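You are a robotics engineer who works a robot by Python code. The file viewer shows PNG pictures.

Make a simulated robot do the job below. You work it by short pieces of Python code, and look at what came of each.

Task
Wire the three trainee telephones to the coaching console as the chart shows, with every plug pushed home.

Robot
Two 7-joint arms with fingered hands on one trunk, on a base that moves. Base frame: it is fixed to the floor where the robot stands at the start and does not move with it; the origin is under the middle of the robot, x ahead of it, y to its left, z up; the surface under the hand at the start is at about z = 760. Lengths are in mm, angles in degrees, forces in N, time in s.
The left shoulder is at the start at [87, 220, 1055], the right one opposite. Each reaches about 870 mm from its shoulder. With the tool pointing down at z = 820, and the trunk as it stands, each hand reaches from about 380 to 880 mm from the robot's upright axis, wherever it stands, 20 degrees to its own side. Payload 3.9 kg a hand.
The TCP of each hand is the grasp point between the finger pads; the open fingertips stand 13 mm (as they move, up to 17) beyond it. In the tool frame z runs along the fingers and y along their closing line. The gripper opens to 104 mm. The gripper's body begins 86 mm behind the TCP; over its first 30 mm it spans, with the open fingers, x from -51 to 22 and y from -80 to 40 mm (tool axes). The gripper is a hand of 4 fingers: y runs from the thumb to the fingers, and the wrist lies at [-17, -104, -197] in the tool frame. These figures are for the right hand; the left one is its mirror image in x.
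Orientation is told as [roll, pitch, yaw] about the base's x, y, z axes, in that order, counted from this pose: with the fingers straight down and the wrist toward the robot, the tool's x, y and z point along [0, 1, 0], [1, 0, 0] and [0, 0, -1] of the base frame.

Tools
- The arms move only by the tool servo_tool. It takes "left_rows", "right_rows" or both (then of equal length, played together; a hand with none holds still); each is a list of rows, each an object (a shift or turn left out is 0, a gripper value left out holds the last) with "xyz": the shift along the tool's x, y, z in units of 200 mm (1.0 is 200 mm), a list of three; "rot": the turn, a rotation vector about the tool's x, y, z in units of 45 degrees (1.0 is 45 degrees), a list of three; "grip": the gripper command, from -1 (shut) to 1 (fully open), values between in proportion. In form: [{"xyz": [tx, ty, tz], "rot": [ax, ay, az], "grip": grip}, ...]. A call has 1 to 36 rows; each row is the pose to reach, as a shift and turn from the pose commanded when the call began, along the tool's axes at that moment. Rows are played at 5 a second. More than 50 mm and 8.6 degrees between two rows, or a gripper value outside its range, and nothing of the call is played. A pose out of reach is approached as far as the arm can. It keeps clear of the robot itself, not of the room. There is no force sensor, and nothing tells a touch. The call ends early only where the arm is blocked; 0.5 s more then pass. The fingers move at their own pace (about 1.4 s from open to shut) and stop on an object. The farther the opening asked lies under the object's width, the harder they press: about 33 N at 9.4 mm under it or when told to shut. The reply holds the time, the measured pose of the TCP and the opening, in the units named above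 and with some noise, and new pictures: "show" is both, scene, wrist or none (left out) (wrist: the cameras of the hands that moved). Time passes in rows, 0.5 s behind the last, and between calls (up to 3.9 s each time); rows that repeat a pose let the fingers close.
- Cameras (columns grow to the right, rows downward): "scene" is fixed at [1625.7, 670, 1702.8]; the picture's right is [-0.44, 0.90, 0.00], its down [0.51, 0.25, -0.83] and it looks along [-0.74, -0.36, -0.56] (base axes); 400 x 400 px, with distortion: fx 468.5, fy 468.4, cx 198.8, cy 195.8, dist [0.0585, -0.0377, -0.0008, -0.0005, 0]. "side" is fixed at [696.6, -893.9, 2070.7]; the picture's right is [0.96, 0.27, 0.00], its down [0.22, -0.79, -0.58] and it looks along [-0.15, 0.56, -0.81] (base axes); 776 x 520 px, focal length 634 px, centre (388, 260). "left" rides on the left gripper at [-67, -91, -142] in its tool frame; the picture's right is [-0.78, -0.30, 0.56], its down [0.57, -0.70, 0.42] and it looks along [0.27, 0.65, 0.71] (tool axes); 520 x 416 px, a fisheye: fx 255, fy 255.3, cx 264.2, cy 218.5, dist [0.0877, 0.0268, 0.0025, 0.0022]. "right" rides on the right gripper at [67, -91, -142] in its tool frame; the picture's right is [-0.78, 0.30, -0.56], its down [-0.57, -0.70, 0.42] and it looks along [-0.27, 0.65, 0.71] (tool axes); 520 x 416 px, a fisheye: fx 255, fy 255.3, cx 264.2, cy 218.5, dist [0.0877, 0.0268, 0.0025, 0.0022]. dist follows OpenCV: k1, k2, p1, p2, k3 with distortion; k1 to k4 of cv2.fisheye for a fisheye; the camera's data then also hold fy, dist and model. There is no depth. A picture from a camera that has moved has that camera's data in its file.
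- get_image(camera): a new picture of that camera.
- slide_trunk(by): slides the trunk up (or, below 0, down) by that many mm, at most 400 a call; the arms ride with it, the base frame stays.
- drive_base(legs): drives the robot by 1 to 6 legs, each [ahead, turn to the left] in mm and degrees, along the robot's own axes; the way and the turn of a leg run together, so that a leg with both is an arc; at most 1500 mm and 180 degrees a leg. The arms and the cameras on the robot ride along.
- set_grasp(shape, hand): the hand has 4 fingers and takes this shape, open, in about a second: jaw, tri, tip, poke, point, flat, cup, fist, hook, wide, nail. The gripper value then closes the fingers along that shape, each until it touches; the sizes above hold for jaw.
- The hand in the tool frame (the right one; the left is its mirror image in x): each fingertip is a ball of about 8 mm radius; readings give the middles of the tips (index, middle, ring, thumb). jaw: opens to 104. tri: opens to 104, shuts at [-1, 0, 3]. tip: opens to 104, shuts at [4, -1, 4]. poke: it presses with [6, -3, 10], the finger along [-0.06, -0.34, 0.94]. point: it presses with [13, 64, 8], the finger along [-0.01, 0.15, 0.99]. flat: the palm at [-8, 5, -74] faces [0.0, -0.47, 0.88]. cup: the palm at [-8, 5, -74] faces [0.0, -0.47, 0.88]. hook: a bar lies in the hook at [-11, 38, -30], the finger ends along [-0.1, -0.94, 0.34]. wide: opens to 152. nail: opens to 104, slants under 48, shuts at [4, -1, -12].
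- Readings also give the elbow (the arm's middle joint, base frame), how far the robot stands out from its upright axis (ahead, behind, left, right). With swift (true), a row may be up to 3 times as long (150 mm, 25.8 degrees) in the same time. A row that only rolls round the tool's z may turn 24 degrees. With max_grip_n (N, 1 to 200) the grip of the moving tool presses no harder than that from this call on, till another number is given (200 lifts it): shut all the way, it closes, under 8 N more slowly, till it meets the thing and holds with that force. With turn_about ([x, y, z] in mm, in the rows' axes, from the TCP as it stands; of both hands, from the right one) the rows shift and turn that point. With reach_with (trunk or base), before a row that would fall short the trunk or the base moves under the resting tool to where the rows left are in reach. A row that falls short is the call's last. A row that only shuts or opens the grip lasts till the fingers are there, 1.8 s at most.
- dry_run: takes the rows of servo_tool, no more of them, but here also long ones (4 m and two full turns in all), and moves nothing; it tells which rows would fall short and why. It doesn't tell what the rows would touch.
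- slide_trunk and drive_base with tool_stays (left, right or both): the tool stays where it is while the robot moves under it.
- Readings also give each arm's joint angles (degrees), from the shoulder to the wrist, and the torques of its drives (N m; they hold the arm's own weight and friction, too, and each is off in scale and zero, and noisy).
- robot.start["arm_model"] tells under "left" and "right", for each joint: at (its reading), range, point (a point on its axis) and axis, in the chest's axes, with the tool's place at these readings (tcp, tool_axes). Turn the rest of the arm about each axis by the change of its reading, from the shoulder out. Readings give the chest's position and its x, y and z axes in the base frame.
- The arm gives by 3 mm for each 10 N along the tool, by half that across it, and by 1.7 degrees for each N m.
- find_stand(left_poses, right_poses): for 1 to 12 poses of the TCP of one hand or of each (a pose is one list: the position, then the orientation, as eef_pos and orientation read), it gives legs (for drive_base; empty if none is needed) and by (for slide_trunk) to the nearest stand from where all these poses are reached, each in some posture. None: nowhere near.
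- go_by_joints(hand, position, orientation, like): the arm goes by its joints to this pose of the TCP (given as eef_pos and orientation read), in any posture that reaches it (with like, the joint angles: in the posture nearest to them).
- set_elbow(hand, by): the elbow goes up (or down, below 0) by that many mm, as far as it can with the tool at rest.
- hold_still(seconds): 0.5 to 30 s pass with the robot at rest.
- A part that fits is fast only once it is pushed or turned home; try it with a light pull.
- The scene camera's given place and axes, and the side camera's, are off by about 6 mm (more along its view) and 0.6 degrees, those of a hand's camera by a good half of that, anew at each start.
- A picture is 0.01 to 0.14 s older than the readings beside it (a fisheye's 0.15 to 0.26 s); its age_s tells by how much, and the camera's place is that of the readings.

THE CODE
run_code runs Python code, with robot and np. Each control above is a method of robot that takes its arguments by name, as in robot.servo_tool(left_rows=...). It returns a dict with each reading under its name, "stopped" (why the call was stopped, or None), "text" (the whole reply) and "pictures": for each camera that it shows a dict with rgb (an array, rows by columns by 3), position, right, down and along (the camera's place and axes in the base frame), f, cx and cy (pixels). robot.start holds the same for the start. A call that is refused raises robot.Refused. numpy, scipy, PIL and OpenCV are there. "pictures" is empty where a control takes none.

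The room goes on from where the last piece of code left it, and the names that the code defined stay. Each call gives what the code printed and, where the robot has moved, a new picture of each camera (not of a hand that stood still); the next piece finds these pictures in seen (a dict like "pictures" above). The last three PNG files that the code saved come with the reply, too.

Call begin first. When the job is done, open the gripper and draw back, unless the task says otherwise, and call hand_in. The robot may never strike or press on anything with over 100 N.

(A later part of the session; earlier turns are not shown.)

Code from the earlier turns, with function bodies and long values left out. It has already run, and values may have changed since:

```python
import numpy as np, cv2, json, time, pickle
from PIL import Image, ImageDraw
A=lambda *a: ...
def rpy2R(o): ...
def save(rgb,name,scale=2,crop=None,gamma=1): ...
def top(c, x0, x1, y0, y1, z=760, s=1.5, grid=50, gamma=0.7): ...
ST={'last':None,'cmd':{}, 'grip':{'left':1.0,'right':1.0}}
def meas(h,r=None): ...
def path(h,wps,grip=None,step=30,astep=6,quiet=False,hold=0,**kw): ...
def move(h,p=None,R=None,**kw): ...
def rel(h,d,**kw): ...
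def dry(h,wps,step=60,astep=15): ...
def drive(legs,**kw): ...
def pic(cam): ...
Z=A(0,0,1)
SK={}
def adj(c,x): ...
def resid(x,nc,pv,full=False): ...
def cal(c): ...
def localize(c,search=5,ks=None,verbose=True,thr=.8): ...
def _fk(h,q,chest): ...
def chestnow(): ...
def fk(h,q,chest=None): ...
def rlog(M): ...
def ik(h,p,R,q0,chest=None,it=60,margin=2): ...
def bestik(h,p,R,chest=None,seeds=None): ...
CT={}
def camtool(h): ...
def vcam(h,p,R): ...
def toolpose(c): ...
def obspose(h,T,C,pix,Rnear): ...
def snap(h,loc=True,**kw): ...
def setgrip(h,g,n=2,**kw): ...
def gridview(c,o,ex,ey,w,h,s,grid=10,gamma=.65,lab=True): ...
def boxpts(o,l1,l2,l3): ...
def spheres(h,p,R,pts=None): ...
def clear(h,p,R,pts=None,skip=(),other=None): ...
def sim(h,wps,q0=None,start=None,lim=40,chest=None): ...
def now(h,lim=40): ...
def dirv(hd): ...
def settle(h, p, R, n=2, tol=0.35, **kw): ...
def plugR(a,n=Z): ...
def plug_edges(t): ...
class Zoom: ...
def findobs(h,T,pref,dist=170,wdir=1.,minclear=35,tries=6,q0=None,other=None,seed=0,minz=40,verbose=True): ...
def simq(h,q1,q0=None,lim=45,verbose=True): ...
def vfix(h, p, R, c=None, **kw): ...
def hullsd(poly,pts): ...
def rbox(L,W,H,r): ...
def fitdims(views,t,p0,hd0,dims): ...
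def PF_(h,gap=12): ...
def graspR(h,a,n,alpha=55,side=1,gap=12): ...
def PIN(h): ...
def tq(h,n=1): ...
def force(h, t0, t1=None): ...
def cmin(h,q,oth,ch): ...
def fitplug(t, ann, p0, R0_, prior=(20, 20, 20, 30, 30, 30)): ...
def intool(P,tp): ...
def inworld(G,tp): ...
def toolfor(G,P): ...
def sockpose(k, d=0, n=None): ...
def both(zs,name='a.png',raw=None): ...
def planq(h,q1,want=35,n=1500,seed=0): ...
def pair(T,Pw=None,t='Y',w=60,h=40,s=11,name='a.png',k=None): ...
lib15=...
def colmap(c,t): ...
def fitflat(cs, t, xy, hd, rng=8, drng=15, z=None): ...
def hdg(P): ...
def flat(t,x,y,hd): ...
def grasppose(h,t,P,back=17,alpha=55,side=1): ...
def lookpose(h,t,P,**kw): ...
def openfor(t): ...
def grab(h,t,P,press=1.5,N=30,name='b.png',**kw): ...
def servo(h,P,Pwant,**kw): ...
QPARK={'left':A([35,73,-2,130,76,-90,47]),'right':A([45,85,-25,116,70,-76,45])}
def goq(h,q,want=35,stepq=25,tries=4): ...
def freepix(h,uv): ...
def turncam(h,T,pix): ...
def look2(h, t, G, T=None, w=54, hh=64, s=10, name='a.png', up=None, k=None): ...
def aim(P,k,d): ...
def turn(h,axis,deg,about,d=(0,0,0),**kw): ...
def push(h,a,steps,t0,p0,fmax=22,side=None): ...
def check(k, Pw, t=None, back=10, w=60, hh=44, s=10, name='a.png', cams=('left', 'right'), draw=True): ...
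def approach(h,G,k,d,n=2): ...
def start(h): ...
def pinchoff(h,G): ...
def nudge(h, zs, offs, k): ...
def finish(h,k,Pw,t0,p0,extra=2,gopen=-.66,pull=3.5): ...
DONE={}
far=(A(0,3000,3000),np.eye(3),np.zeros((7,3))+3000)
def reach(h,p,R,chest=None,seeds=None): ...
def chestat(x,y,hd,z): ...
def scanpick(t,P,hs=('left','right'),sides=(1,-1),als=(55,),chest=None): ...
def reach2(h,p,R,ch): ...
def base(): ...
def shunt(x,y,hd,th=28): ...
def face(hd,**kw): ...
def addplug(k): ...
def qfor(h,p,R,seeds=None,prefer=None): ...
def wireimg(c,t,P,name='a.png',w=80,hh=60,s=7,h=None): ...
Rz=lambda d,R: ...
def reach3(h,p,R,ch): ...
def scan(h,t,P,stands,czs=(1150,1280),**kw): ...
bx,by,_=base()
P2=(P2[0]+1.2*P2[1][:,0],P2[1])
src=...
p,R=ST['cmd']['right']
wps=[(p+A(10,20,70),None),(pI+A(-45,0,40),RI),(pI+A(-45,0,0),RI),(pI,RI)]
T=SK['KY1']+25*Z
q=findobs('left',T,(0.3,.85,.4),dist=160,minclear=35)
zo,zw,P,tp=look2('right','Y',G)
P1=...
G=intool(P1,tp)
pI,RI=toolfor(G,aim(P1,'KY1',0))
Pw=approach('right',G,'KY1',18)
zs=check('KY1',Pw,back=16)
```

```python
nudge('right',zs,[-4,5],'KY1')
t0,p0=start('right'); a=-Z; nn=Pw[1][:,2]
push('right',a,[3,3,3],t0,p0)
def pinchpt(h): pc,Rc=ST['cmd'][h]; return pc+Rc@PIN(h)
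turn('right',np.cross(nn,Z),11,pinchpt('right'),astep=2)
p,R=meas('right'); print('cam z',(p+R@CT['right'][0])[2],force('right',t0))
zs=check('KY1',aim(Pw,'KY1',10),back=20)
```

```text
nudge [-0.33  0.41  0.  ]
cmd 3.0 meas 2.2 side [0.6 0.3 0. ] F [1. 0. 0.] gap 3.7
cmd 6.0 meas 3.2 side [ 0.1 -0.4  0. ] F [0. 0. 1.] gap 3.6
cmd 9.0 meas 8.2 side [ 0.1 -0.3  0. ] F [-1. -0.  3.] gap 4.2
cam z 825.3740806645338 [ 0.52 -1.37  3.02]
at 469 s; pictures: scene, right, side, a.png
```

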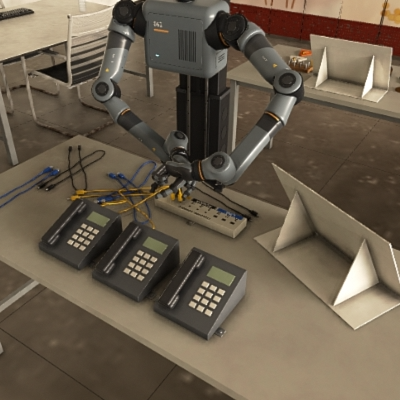

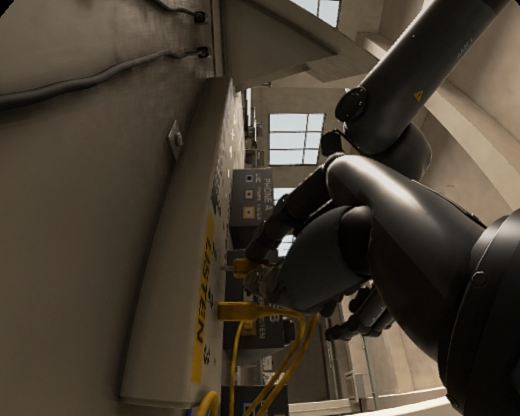

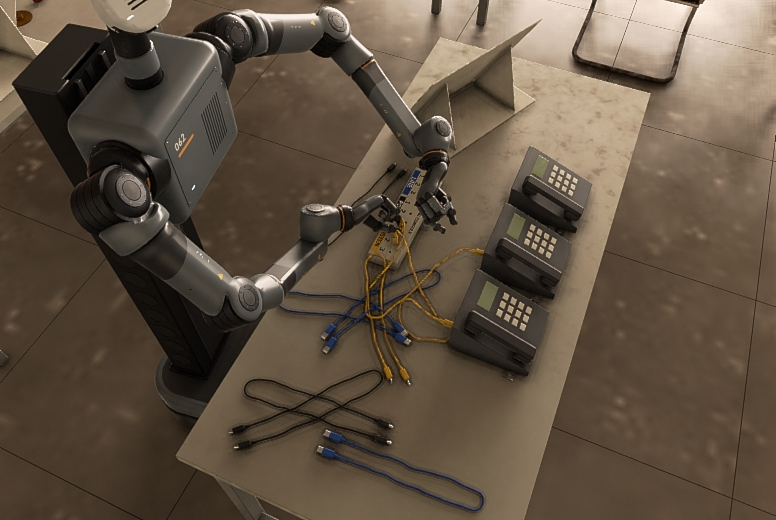

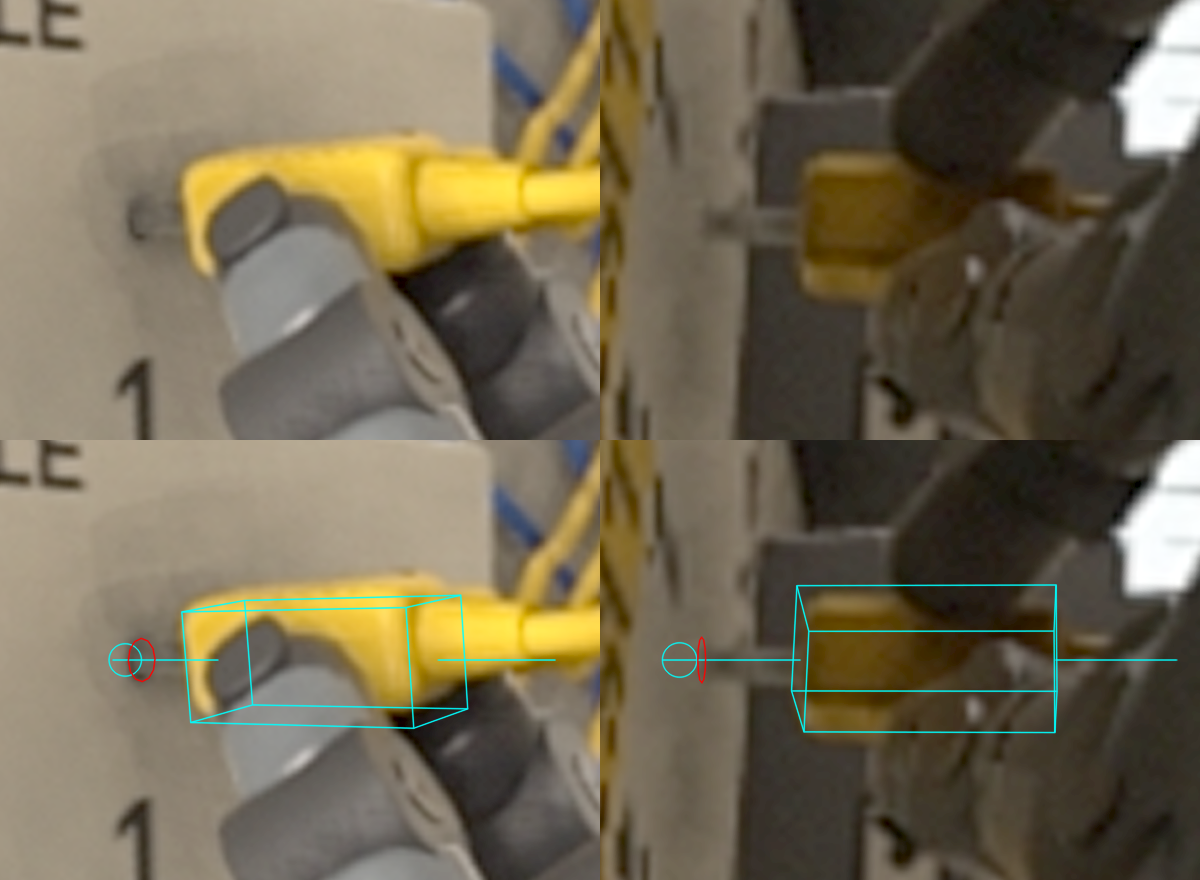

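```python
nudge('right',zs,[-5,5],'KY1')
push('right',a,[3,3,3,3,2.5,2.5],t0,p0,side=-nn*.08,fmax=16)
zs=check('KY1',aim(Pw,'KY1',0),back=16,hh=36,s=9)
```

```text
nudge [-0.44  0.37  0.  ]
cmd 11.8 meas 10.8 side [1.2 0.7 0. ] F [ 1. -1.  3.] gap 3.3
cmd 14.8 meas 13.3 side [1.3 1.1 0. ] F [-0. -2.  7.] gap 3.3
cmd 17.8 meas 12.3 side [0.1 0.9 0. ] F [-1. -3. 11.] gap 3.3
cmd 20.8 meas 15.4 side [0.6 2.4 0. ] F [-1. -3. 14.] gap 3.3
cmd 23.3 meas 17.6 side [0.  1.1 0. ] F [-0. -1. 11.] gap 3.3
cmd 25.8 meas 17.9 side [-0.1  1.1  0. ] F [-5. -5. 16.] gap 3.3
force limit
at 476 s; pictures: scene, right, side, a.png
```

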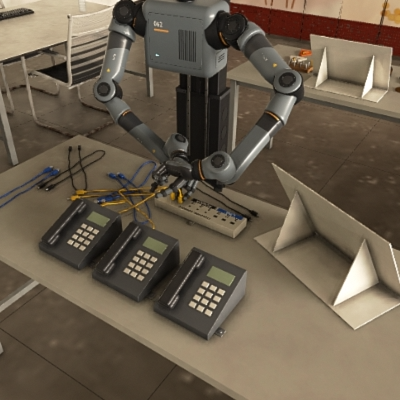

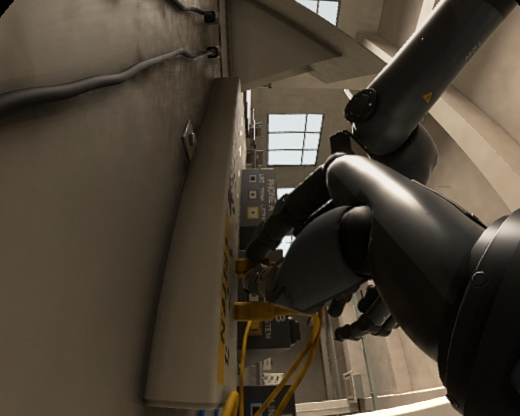

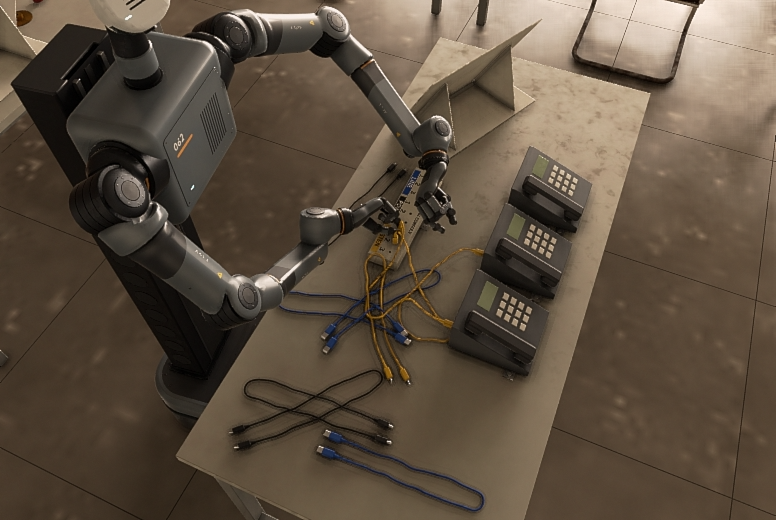

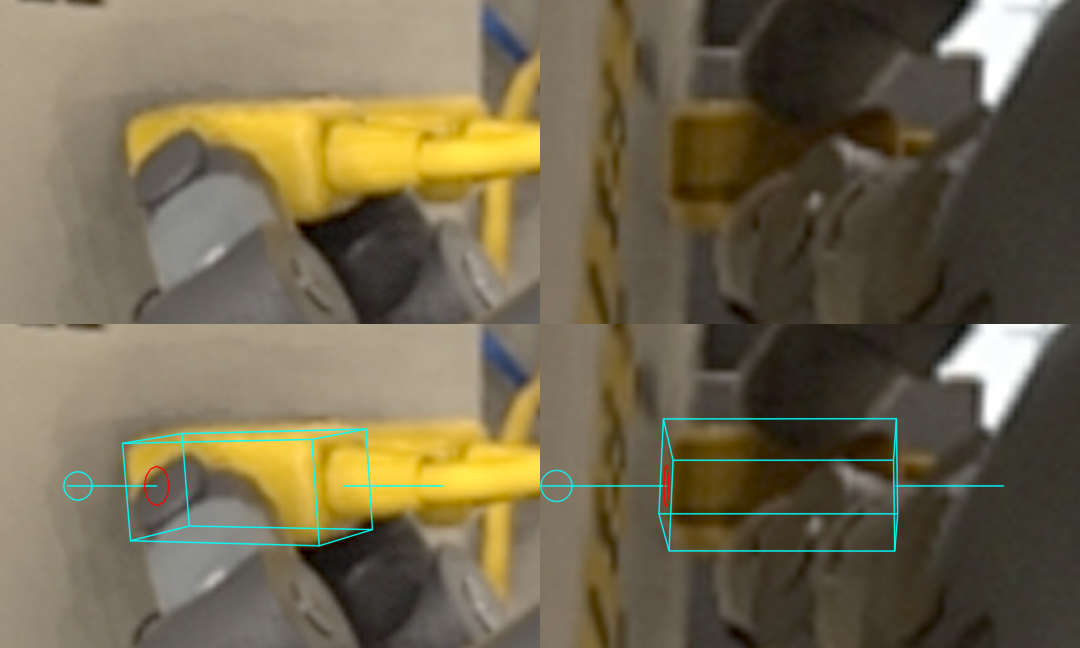

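```python
finish('right','KY1',Pw,t0,p0,extra=1,pull=2,gopen=-.7)
zs=check('KY1',aim(Pw,'KY1',0),back=14,hh=36,s=8,name='b.png'); DONE['KY1']='Y2'; addplug('KY1')
rel('right',(-20,-40,70),quiet=True); rel('left',(0,0,80),quiet=True)
goq('left',QPARK['left'],want=50,stepq=40)
p,R=obspose('right',(430,-190,765),(380,-200,1130),(150,230),rpy2R([0,25,0])); q=qfor('right',p,R); goq('right',q)
c=snap('right'); save(top(c,200,680,-450,120,z=768,s=1.8),'a.png',1)
```

```text
cmd 26.8 meas 18.0 side [-0.1  1.1  0. ] F [-2. -3. 16.] gap 3.3
pull 3.7 N, hand back 2.3
open 17.2
off plan [ 35.  73.  -2. 130.  76. -90.  47.] [42.1, 96.3, -15.1, 130.6, 89.4, -70.2, 49.4]
off plan [ 35.  73.  -2. 130.  76. -90.  47.] [37.5, 90.9, -9.9, 130.6, 85.9, -74.2, 49.3]
off plan [ 35.  73.  -2. 130.  76. -90.  47.] [37.2, 91.1, -9.6, 130.7, 86.0, -74.1, 49.4]
goq vias 0 clear 50
left t 496.0 pos [ 506.9  101.5 1238. ] rpy [-7.1 -2.8 -7.2] gap 20.7 err [ 0.34  1.46 -0.66] [ 0.01 -0.06 -0.03] 
   q [ 35.5  84.2  -5.5 130.3  82.5 -80.5  48.6] elbow [ 162.3  361.8 1264.9] stopped None
left clear {}
qfor [ 35.  61. -52. 138.  45. -93.  75.] margin 6
goq vias 1 clear 35
right t 501.6 pos [ 421.2 -269.3  975. ] rpy [-2.4 17.1 -1.2] gap 15.2 err [-0.03  0.97  0.92] [-0.11 -0.26  0.18] 
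   q [ 34.2  60.  -50.3 137.9  44.4 -94.   73.9] elbow [ 213.3 -584.9 1142.4] stopped None
right clear {}
loc right ['KY3', 'CL', 'CP'] shift [0.02 0.34 0.1 ] [-0.06 -0.09  0.11] rms 0.03
at 502 s; pictures: scene, right, left, side, b.png, a.png
```

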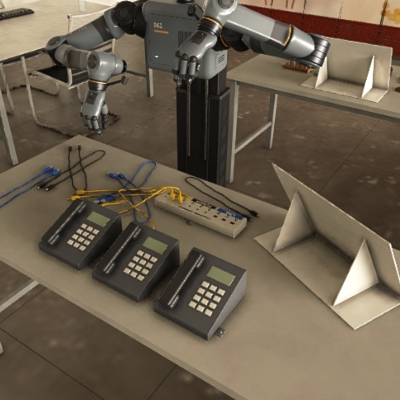

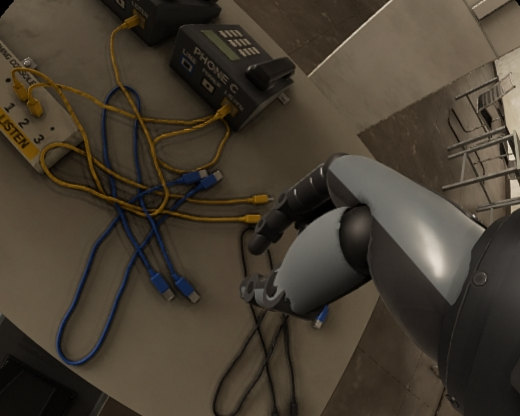

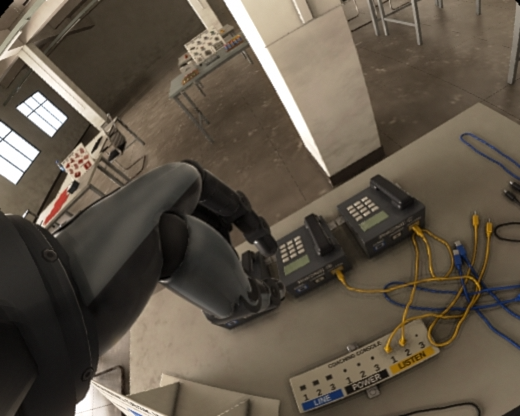

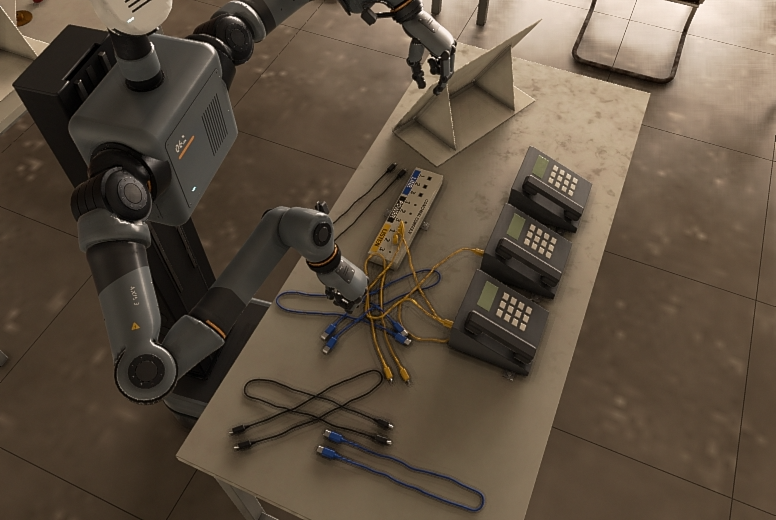

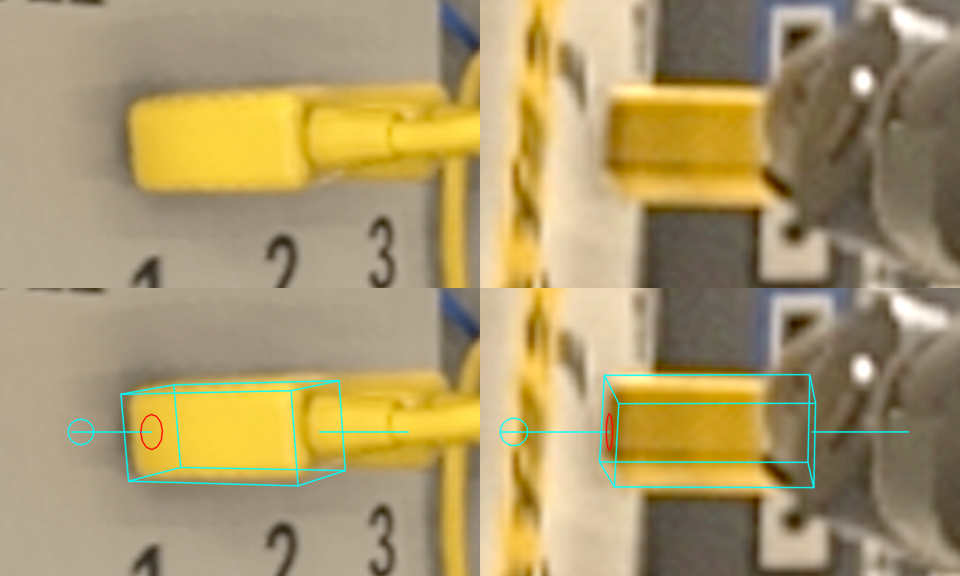

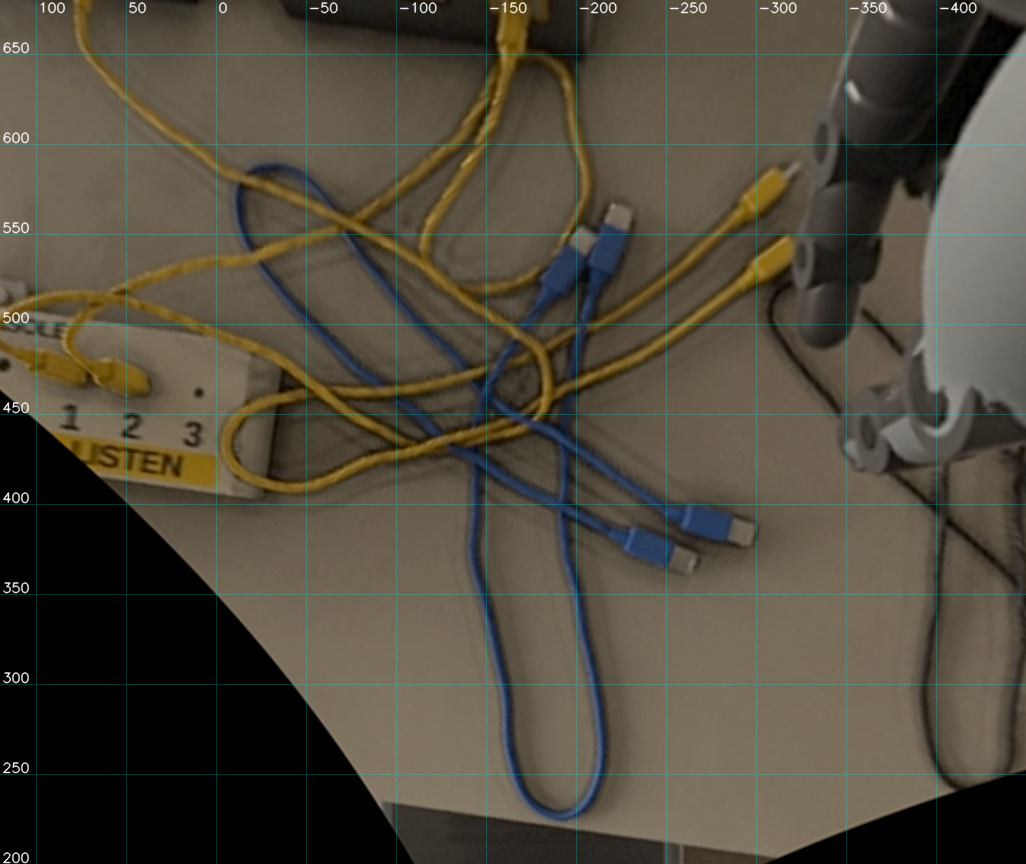

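```python
Pa,sc=fitflat([c],'Y',(582,-314),-48)
goq('right',QPARK['right'],want=60)
scan('left','Y',Pa,[(bx,by,hd) for hd in (-30,-45)],czs=(1180,1280))
```

```text
flat fit [ 578.   -312.77  -50.55] score 0.45
goq vias 0 clear 60
right t 504.3 pos [ 587.3 -460.8 1212.1] rpy [ 0.  -3.8 -2.6] gap 15.2 err [0.16 0.58 2.05] [0.31 0.   0.04] 
   q [ 43.   82.9 -22.7 115.9  68.4 -77.2  44.7] elbow [ 182.2 -630.6 1272.7] stopped None
right clear {}
left {'table': (13, 'hand11')}
  (np.float64(-9.5), np.float64(-137.7), -30) 1180 [(27, [9, 7, -34, 91, -31, -87, 136]), (34, [84, 38, -111, 90, -129, 74, 7])]
  (np.float64(-9.5), np.float64(-137.7), -30) 1280 [(25, [9, 5, -35, 73, -34, -74, 146]), (29, [73, 27, -114, 73, -135, 67, 9])]
  (np.float64(-9.5), np.float64(-137.7), -45) 1180 [(27, [-4, 9, -20, 103, -34, -87, 134]), (30, [80, 59, -112, 103, -133, 76, 14])]
  (np.float64(-9.5), np.float64(-137.7), -45) 1280 [(27, [-4, 9, -21, 86, -37, -74, 145]), (26, [70, 46, -115, 86, -138, 69, 19])]
at 504 s; pictures: scene, right, side
```

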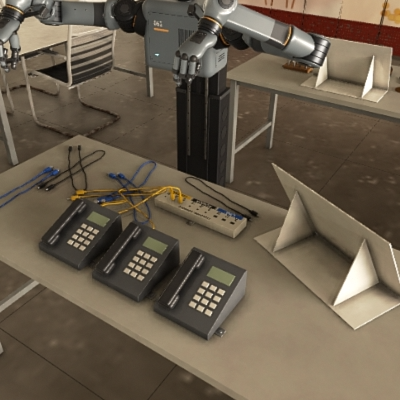

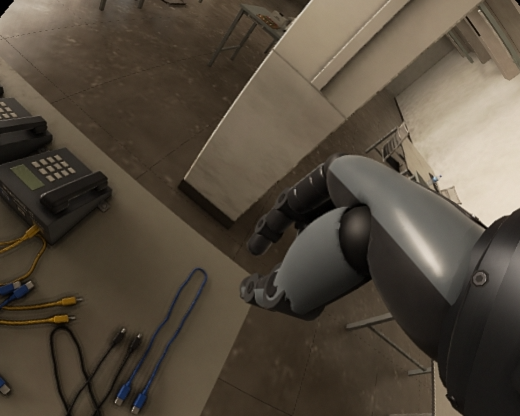

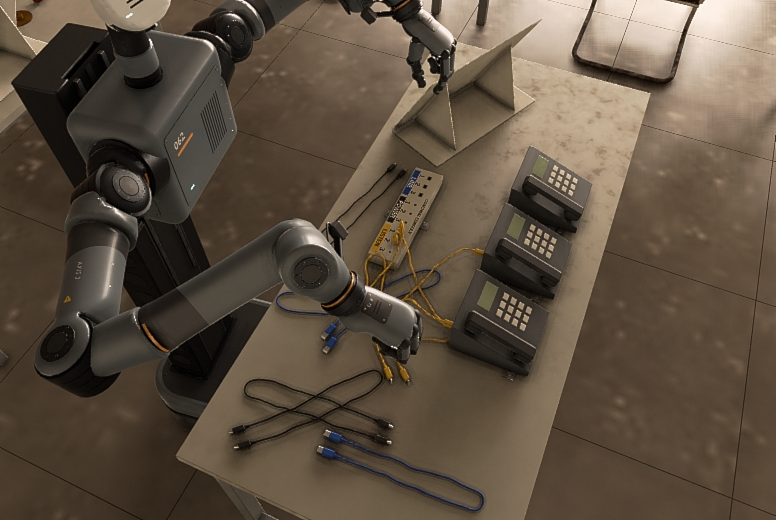

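```python
lib25=r'''
HI=[[70,46,-115,86,-138,69,19],[53,58,-101,52,-98,78,26]]
def hover(h,t,P,seeds=None,up=15,stepq=40,rng=8,fit=True,**kw):
    pk,Rk=lookpose(h,t,P,**kw); setgrip(h,openfor(t),n=2)
    q=qfor(h,pk+A(0,0,100),Rk,seeds=seeds); goq(h,q,stepq=stepq)
    move(h,pk+A(0,0,up),Rk,step=20,quiet=True); now(h,30)
    c=snap(h)
    if fit:
        P,sc=fitflat([c],t,P[0],hdg(P),rng=rng); P=(P[0]+{'Y':1.2,'P':0,'L':.3}[t]*P[1][:,0],P[1])
    wireimg(c,t,P,h=h,w=100,hh=70,s=6); return P,c
def scan(h,t,P,stands,czs=(1180,1280),**kw):
    p,R=grasppose(h,t,P,**kw); print(h,{k:v for k,v in clear(h,p,R,other=far).items() if v[0]<25})
    for st in stands:
        for cz in czs: print(' ',np.round(st).tolist(),cz,reach3(h,p,R,chestat(*st,cz)))
'''
open('lib25.py','w').write(lib25); exec(lib25)
face(-40)
Pa,c=hover('left','Y',Pa,seeds=HI)
```

```text
base [-8.0, -137.5, -40.0] None
qfor [  88.   61. -113.  113. -131.   80.   13.] margin 31
off plan [ 70.  69. -77. 119. -60.  27.  25.] [83.2, 71.0, -93.5, 121.7, -43.8, 18.6, 12.2]
goq vias 0 clear 35
left t 517.4 pos [ 539.6 -265.   901.9] rpy [-34.    8.3  55.9] gap 22.0 err [ 0.12  0.3  -0.14] [-0.03  0.31 -0.  ] 
   q [  89.8   60.8 -115.   113.1 -129.    79.1   13.7] elbow [ 487.   -41.2 1313.1] stopped None
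left clear {}
left clear {}
loc left ['KL1', 'KL2', 'KL3', 'KY3', 'CL', 'CP'] shift [-0.87 -1.31  1.02] [-0.05 -0.11 -0.02] rms 0.06
flat fit [ 580.08 -313.57  -48.46] score 0.61
at 519 s; pictures: scene, right, left, side, a.png
```

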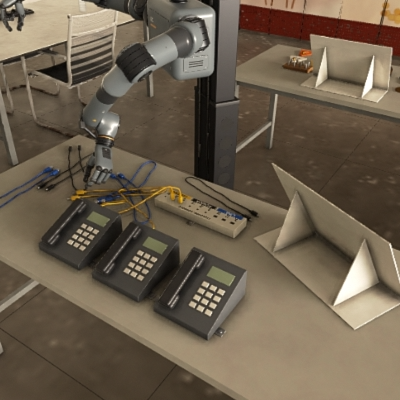

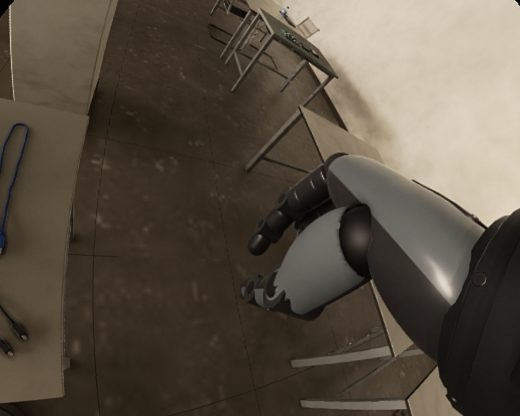

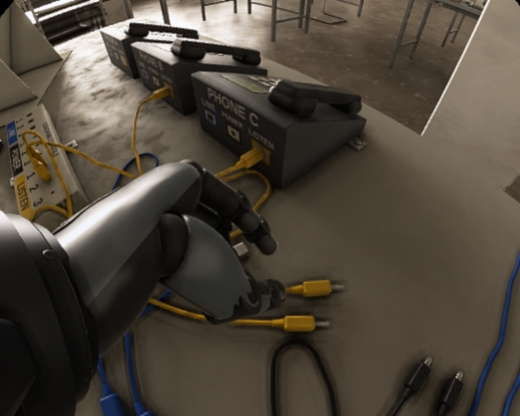

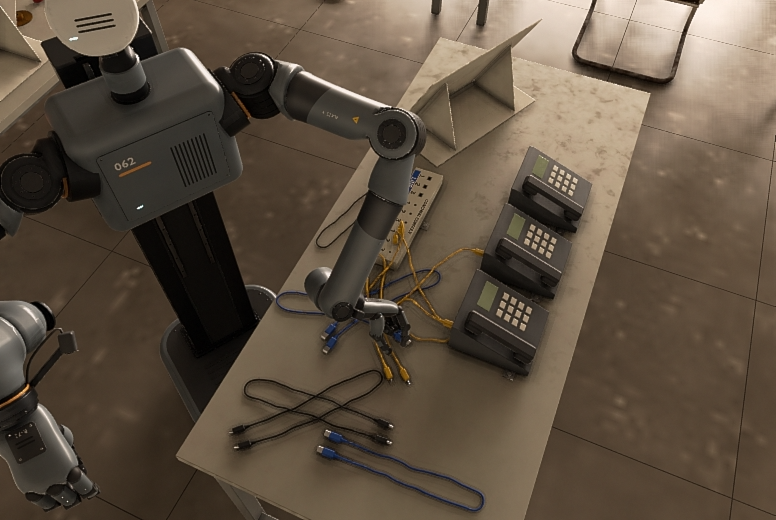

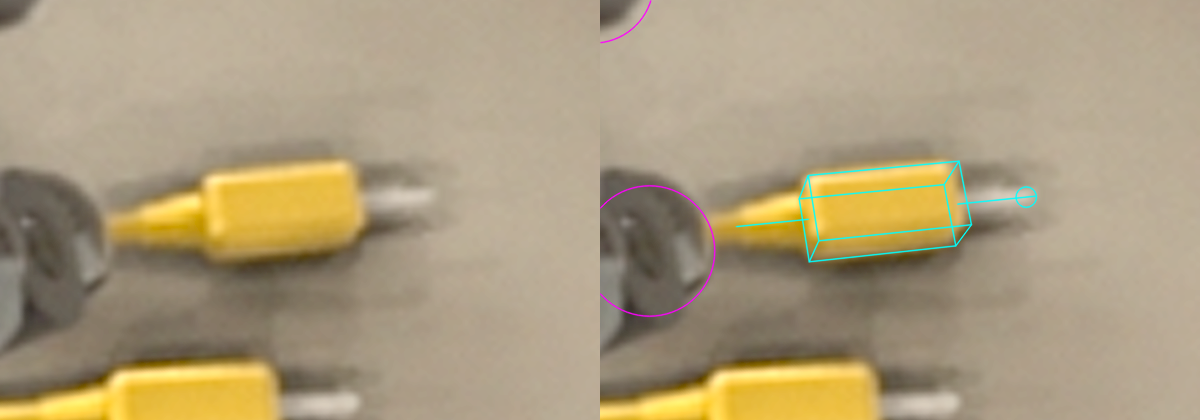

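```python
G=grab('left','Y',Pa,back=17)
t0=tq('left',2); p,R=ST['cmd']['left']
wps=[(A(600,-390,840),None),(A(620,-480,850),Rz(-15,R)),(A(620,-590,850),Rz(-25,R))]
sim('left',wps)
for w in wps:
    path('left',[w],step=10,quiet=True); print(meas('left')[0],ST['last']['left_finger_gap'])
c=snap('left'); wireimg(c,'Y',inworld(G,toolpose(c)))
```

```text
vfix d [ 26.93 -29.47 -28.27] [-0.2  -0.23  1.97]
vfix d [  0.7   -1.32 -18.16] [ 0.02 -0.01  0.27]
vfix d [ 0.29 -0.51 -6.36] [ 0.07 -0.04 -0.2 ]
F [-0.62  0.82  4.98]
tool off [ 0.06 -0.27 -0.58]
gaps 7.0 5.7 6.4
sim left maxerr 0 minmargin 12 q [  76.    4.  -94.   14. -122.   50.  -46.] {}
[ 599.1 -390.3  840.3] 6.4
[ 619.2 -480.8  849.1] 6.4
[ 621.8 -590.4  850.1] 6.4
no sockets seen
at 541 s; pictures: scene, left, side, b.png, a.png
```

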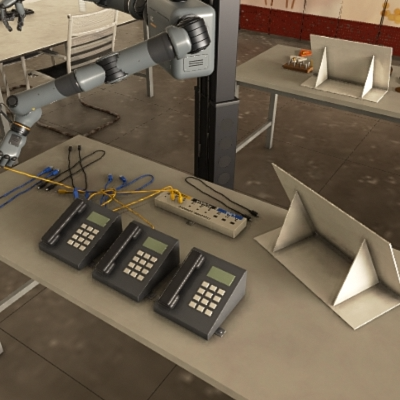

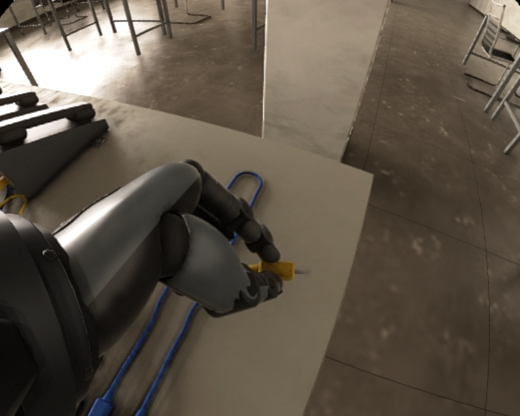

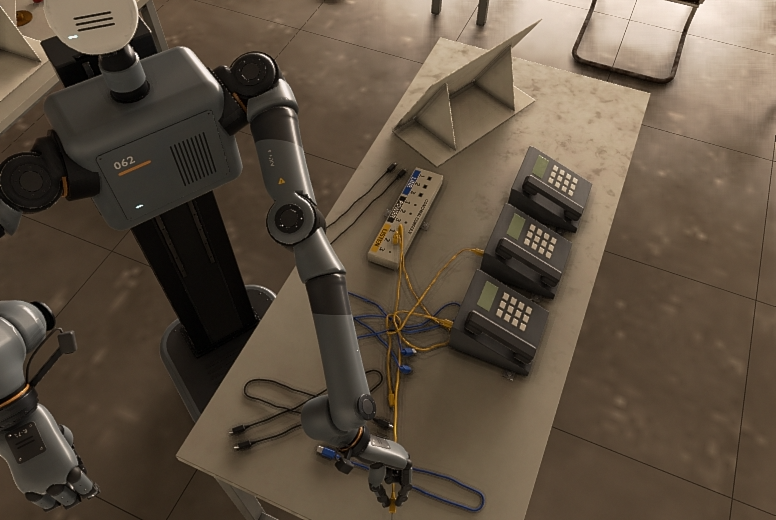

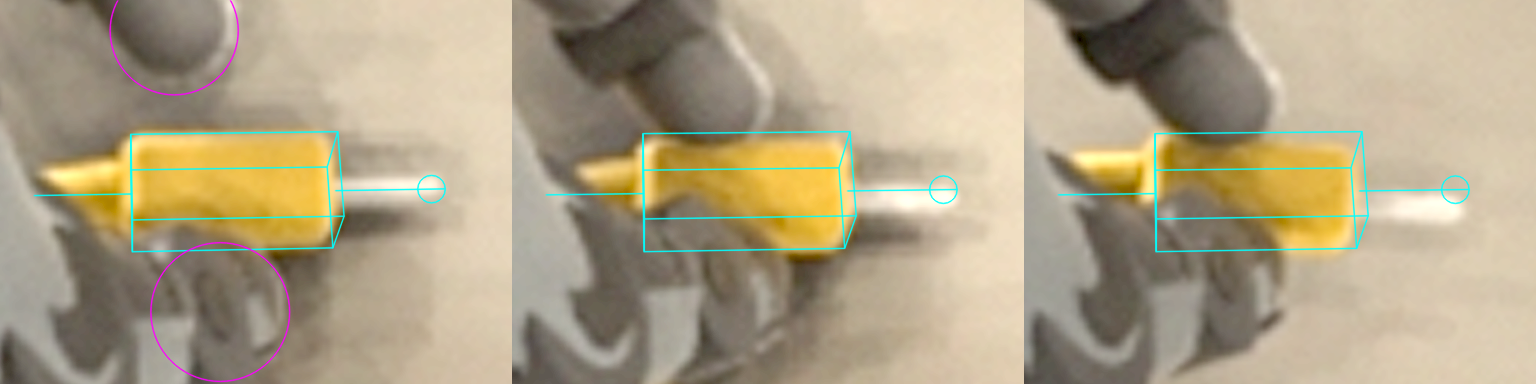

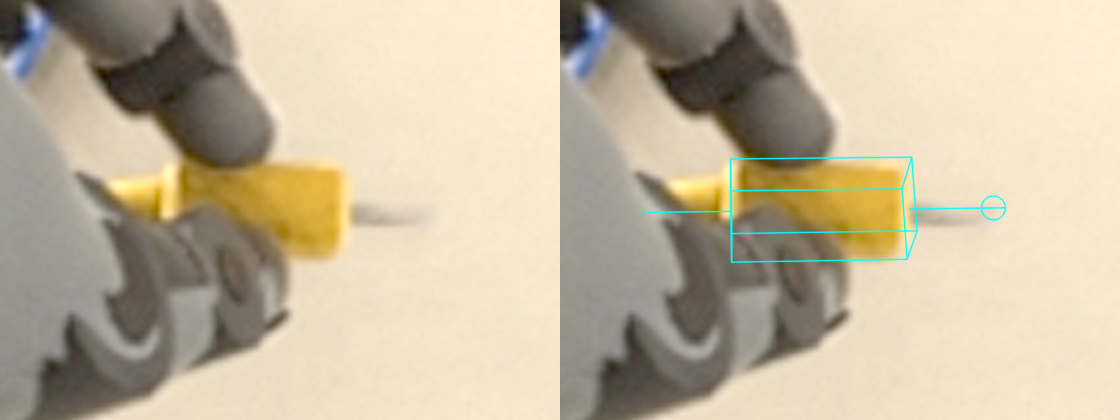

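```python
s=pic('side'); sc_=pic('scene')
save(np.hstack([np.array(Image.fromarray(s['rgb']).crop((330,220,490,420)).resize((800,1000),Image.LANCZOS)),np.array(Image.fromarray(sc_['rgb']).crop((50,140,190,240)).resize((1120,800),Image.LANCZOS).crop((0,0,1120,1000)))]),'a.png',.9,gamma=.75)
```

```text
at 541 s; pictures: a.png
```

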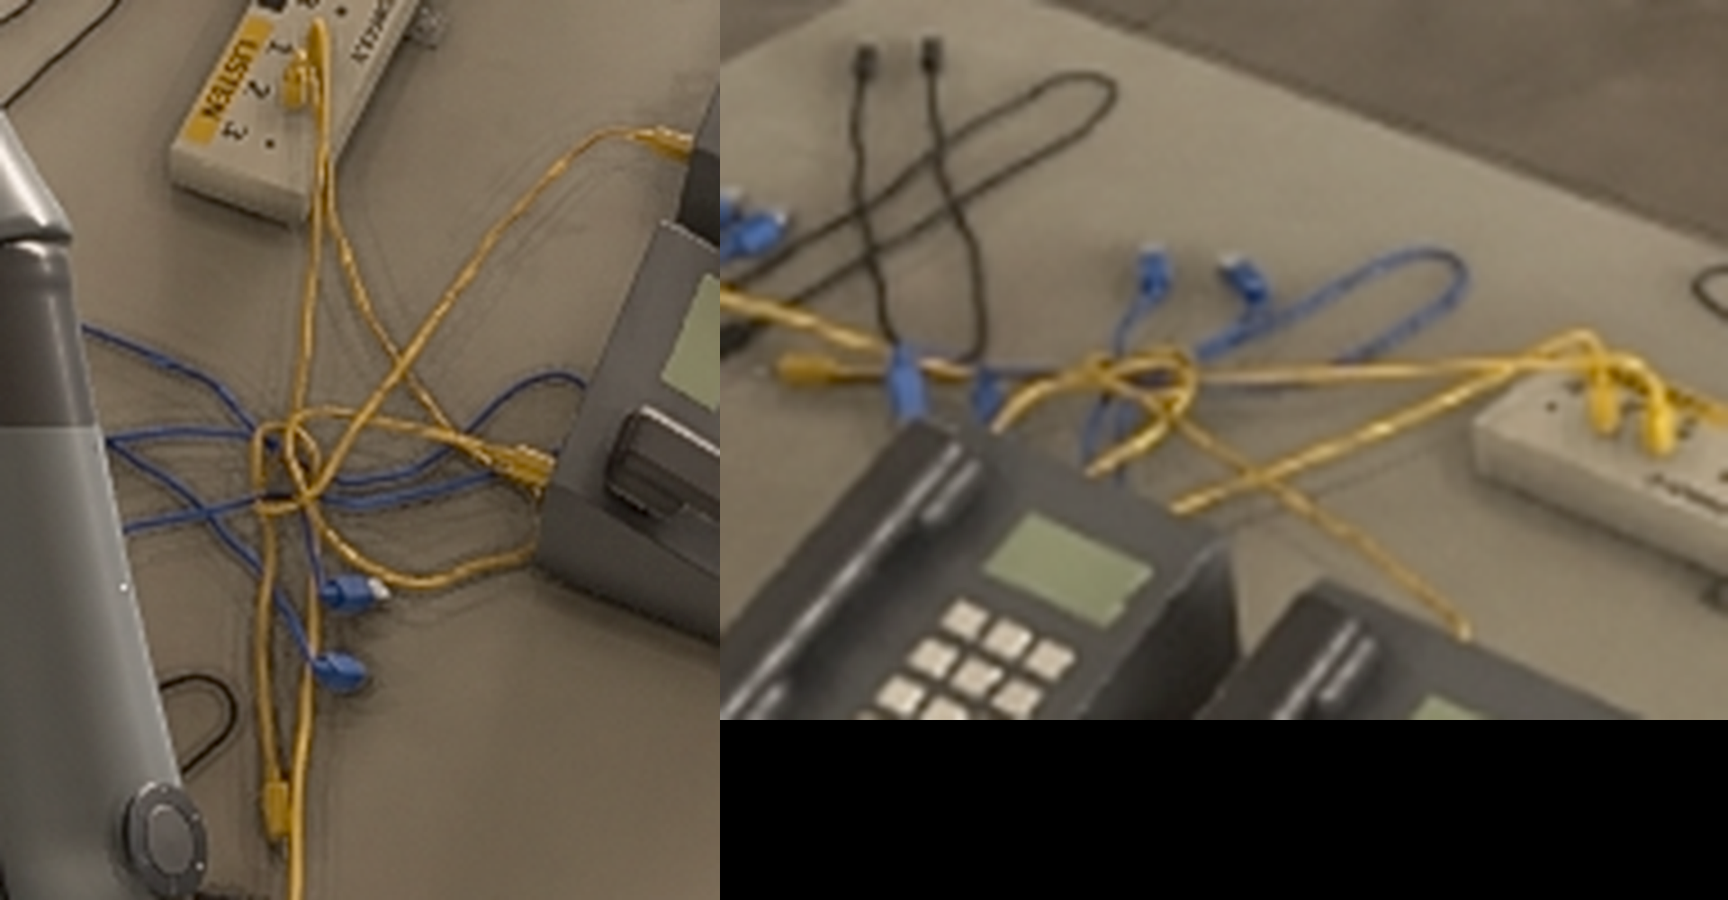

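```python
T=A(490,-190,785)
q=findobs('right',T,(-.6,0,.8),dist=230,minclear=35,minz=90); goq('right',q)
c=snap('right'); save(Zoom(c,T,w=260,h=200,s=5,up=Z).im,'a.png',1)
```

```text
obs right cost 0.4 q [ 28.   6. -72.  86.  -9. -30.  56.] cam [ 348. -193.  973.] d 236 dir [-0.6  -0.01  0.8 ] pix [193. 331.] {'other': (45, 'hand17/fore')}
goq vias 3 clear 32
right t 546.8 pos [ 496.6 -206.8  875. ] rpy [ 13.1 -25.7   6. ] gap 15.2 err [-0.65  0.89  0.35] [ 0.05 -0.04  0.2 ] 
   q [ 28.5   6.4 -72.2  85.9  -9.1 -30.   55.8] elbow [  19.4 -444.2 1003.3] stopped None
right clear {}
loc right ['AL', 'AP', 'AY', 'BL', 'BP', 'CL', 'CP'] shift [ 0.05 -0.17  0.44] [ 0.09 -0.05 -0.07] rms 0.06
at 547 s; pictures: scene, right, side, a.png
```

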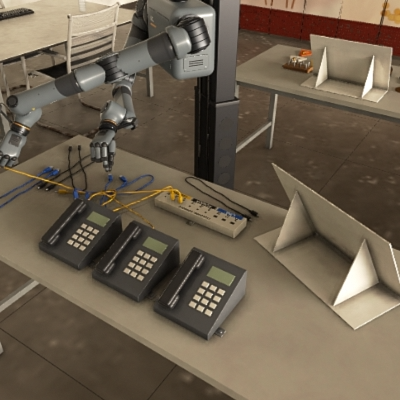

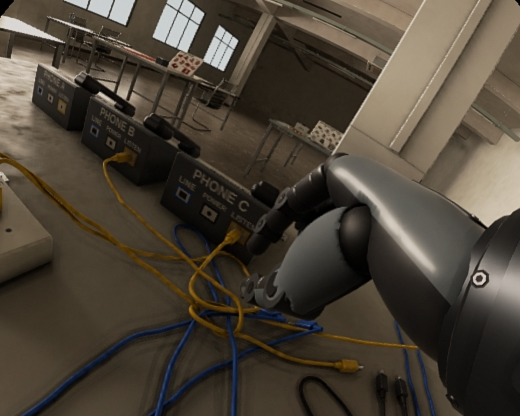

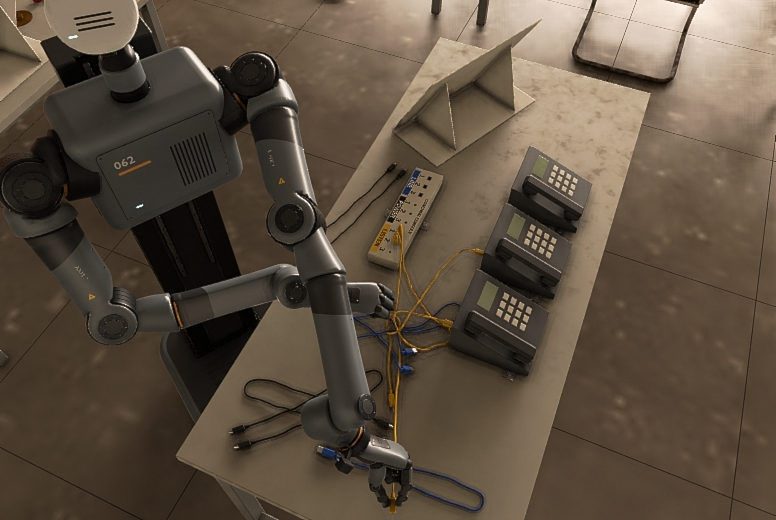

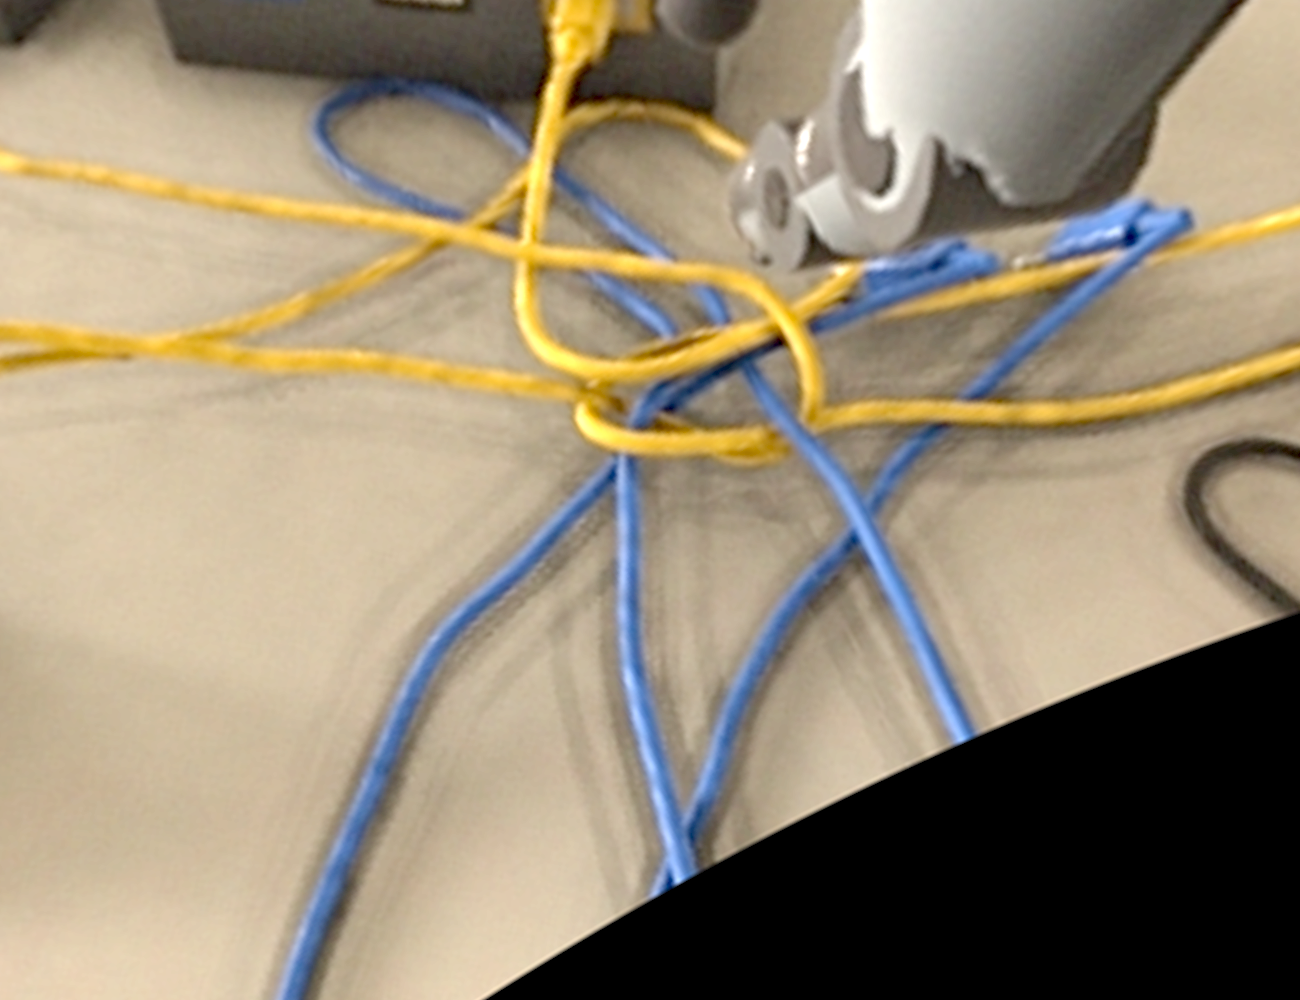

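```python
t0=tq('left',2)
for i in range(2):
    drive([[0,-4]],tool_stays='right'); print(meas('left')[0],force('left',t0,tq('left',2)),ST['last']['left_finger_gap'])
rel('right',(0,-30,0),quiet=True)
c=snap('right'); save(Zoom(c,A(490,-220,785),w=300,h=200,s=4,up=Z).im,'a.png',1)
```

```text
base [-12.8, -140.2, -44.1] None
[ 588.2 -634.3  850.2] [ 0.79  0.47 -0.07] 6.7
base [-10.3, -137.6, -48.2] None
[ 554.  -674.3  849.8] [ 1.4   1.08 -0.29] 5.6
loc right ['AL', 'AP', 'AY', 'BL', 'BP', 'CL', 'CP'] shift [-0.34 -1.33 -0.35] [ 0.01 -0.05  0.11] rms 0.05
at 554 s; pictures: scene, right, left, side, a.png
```

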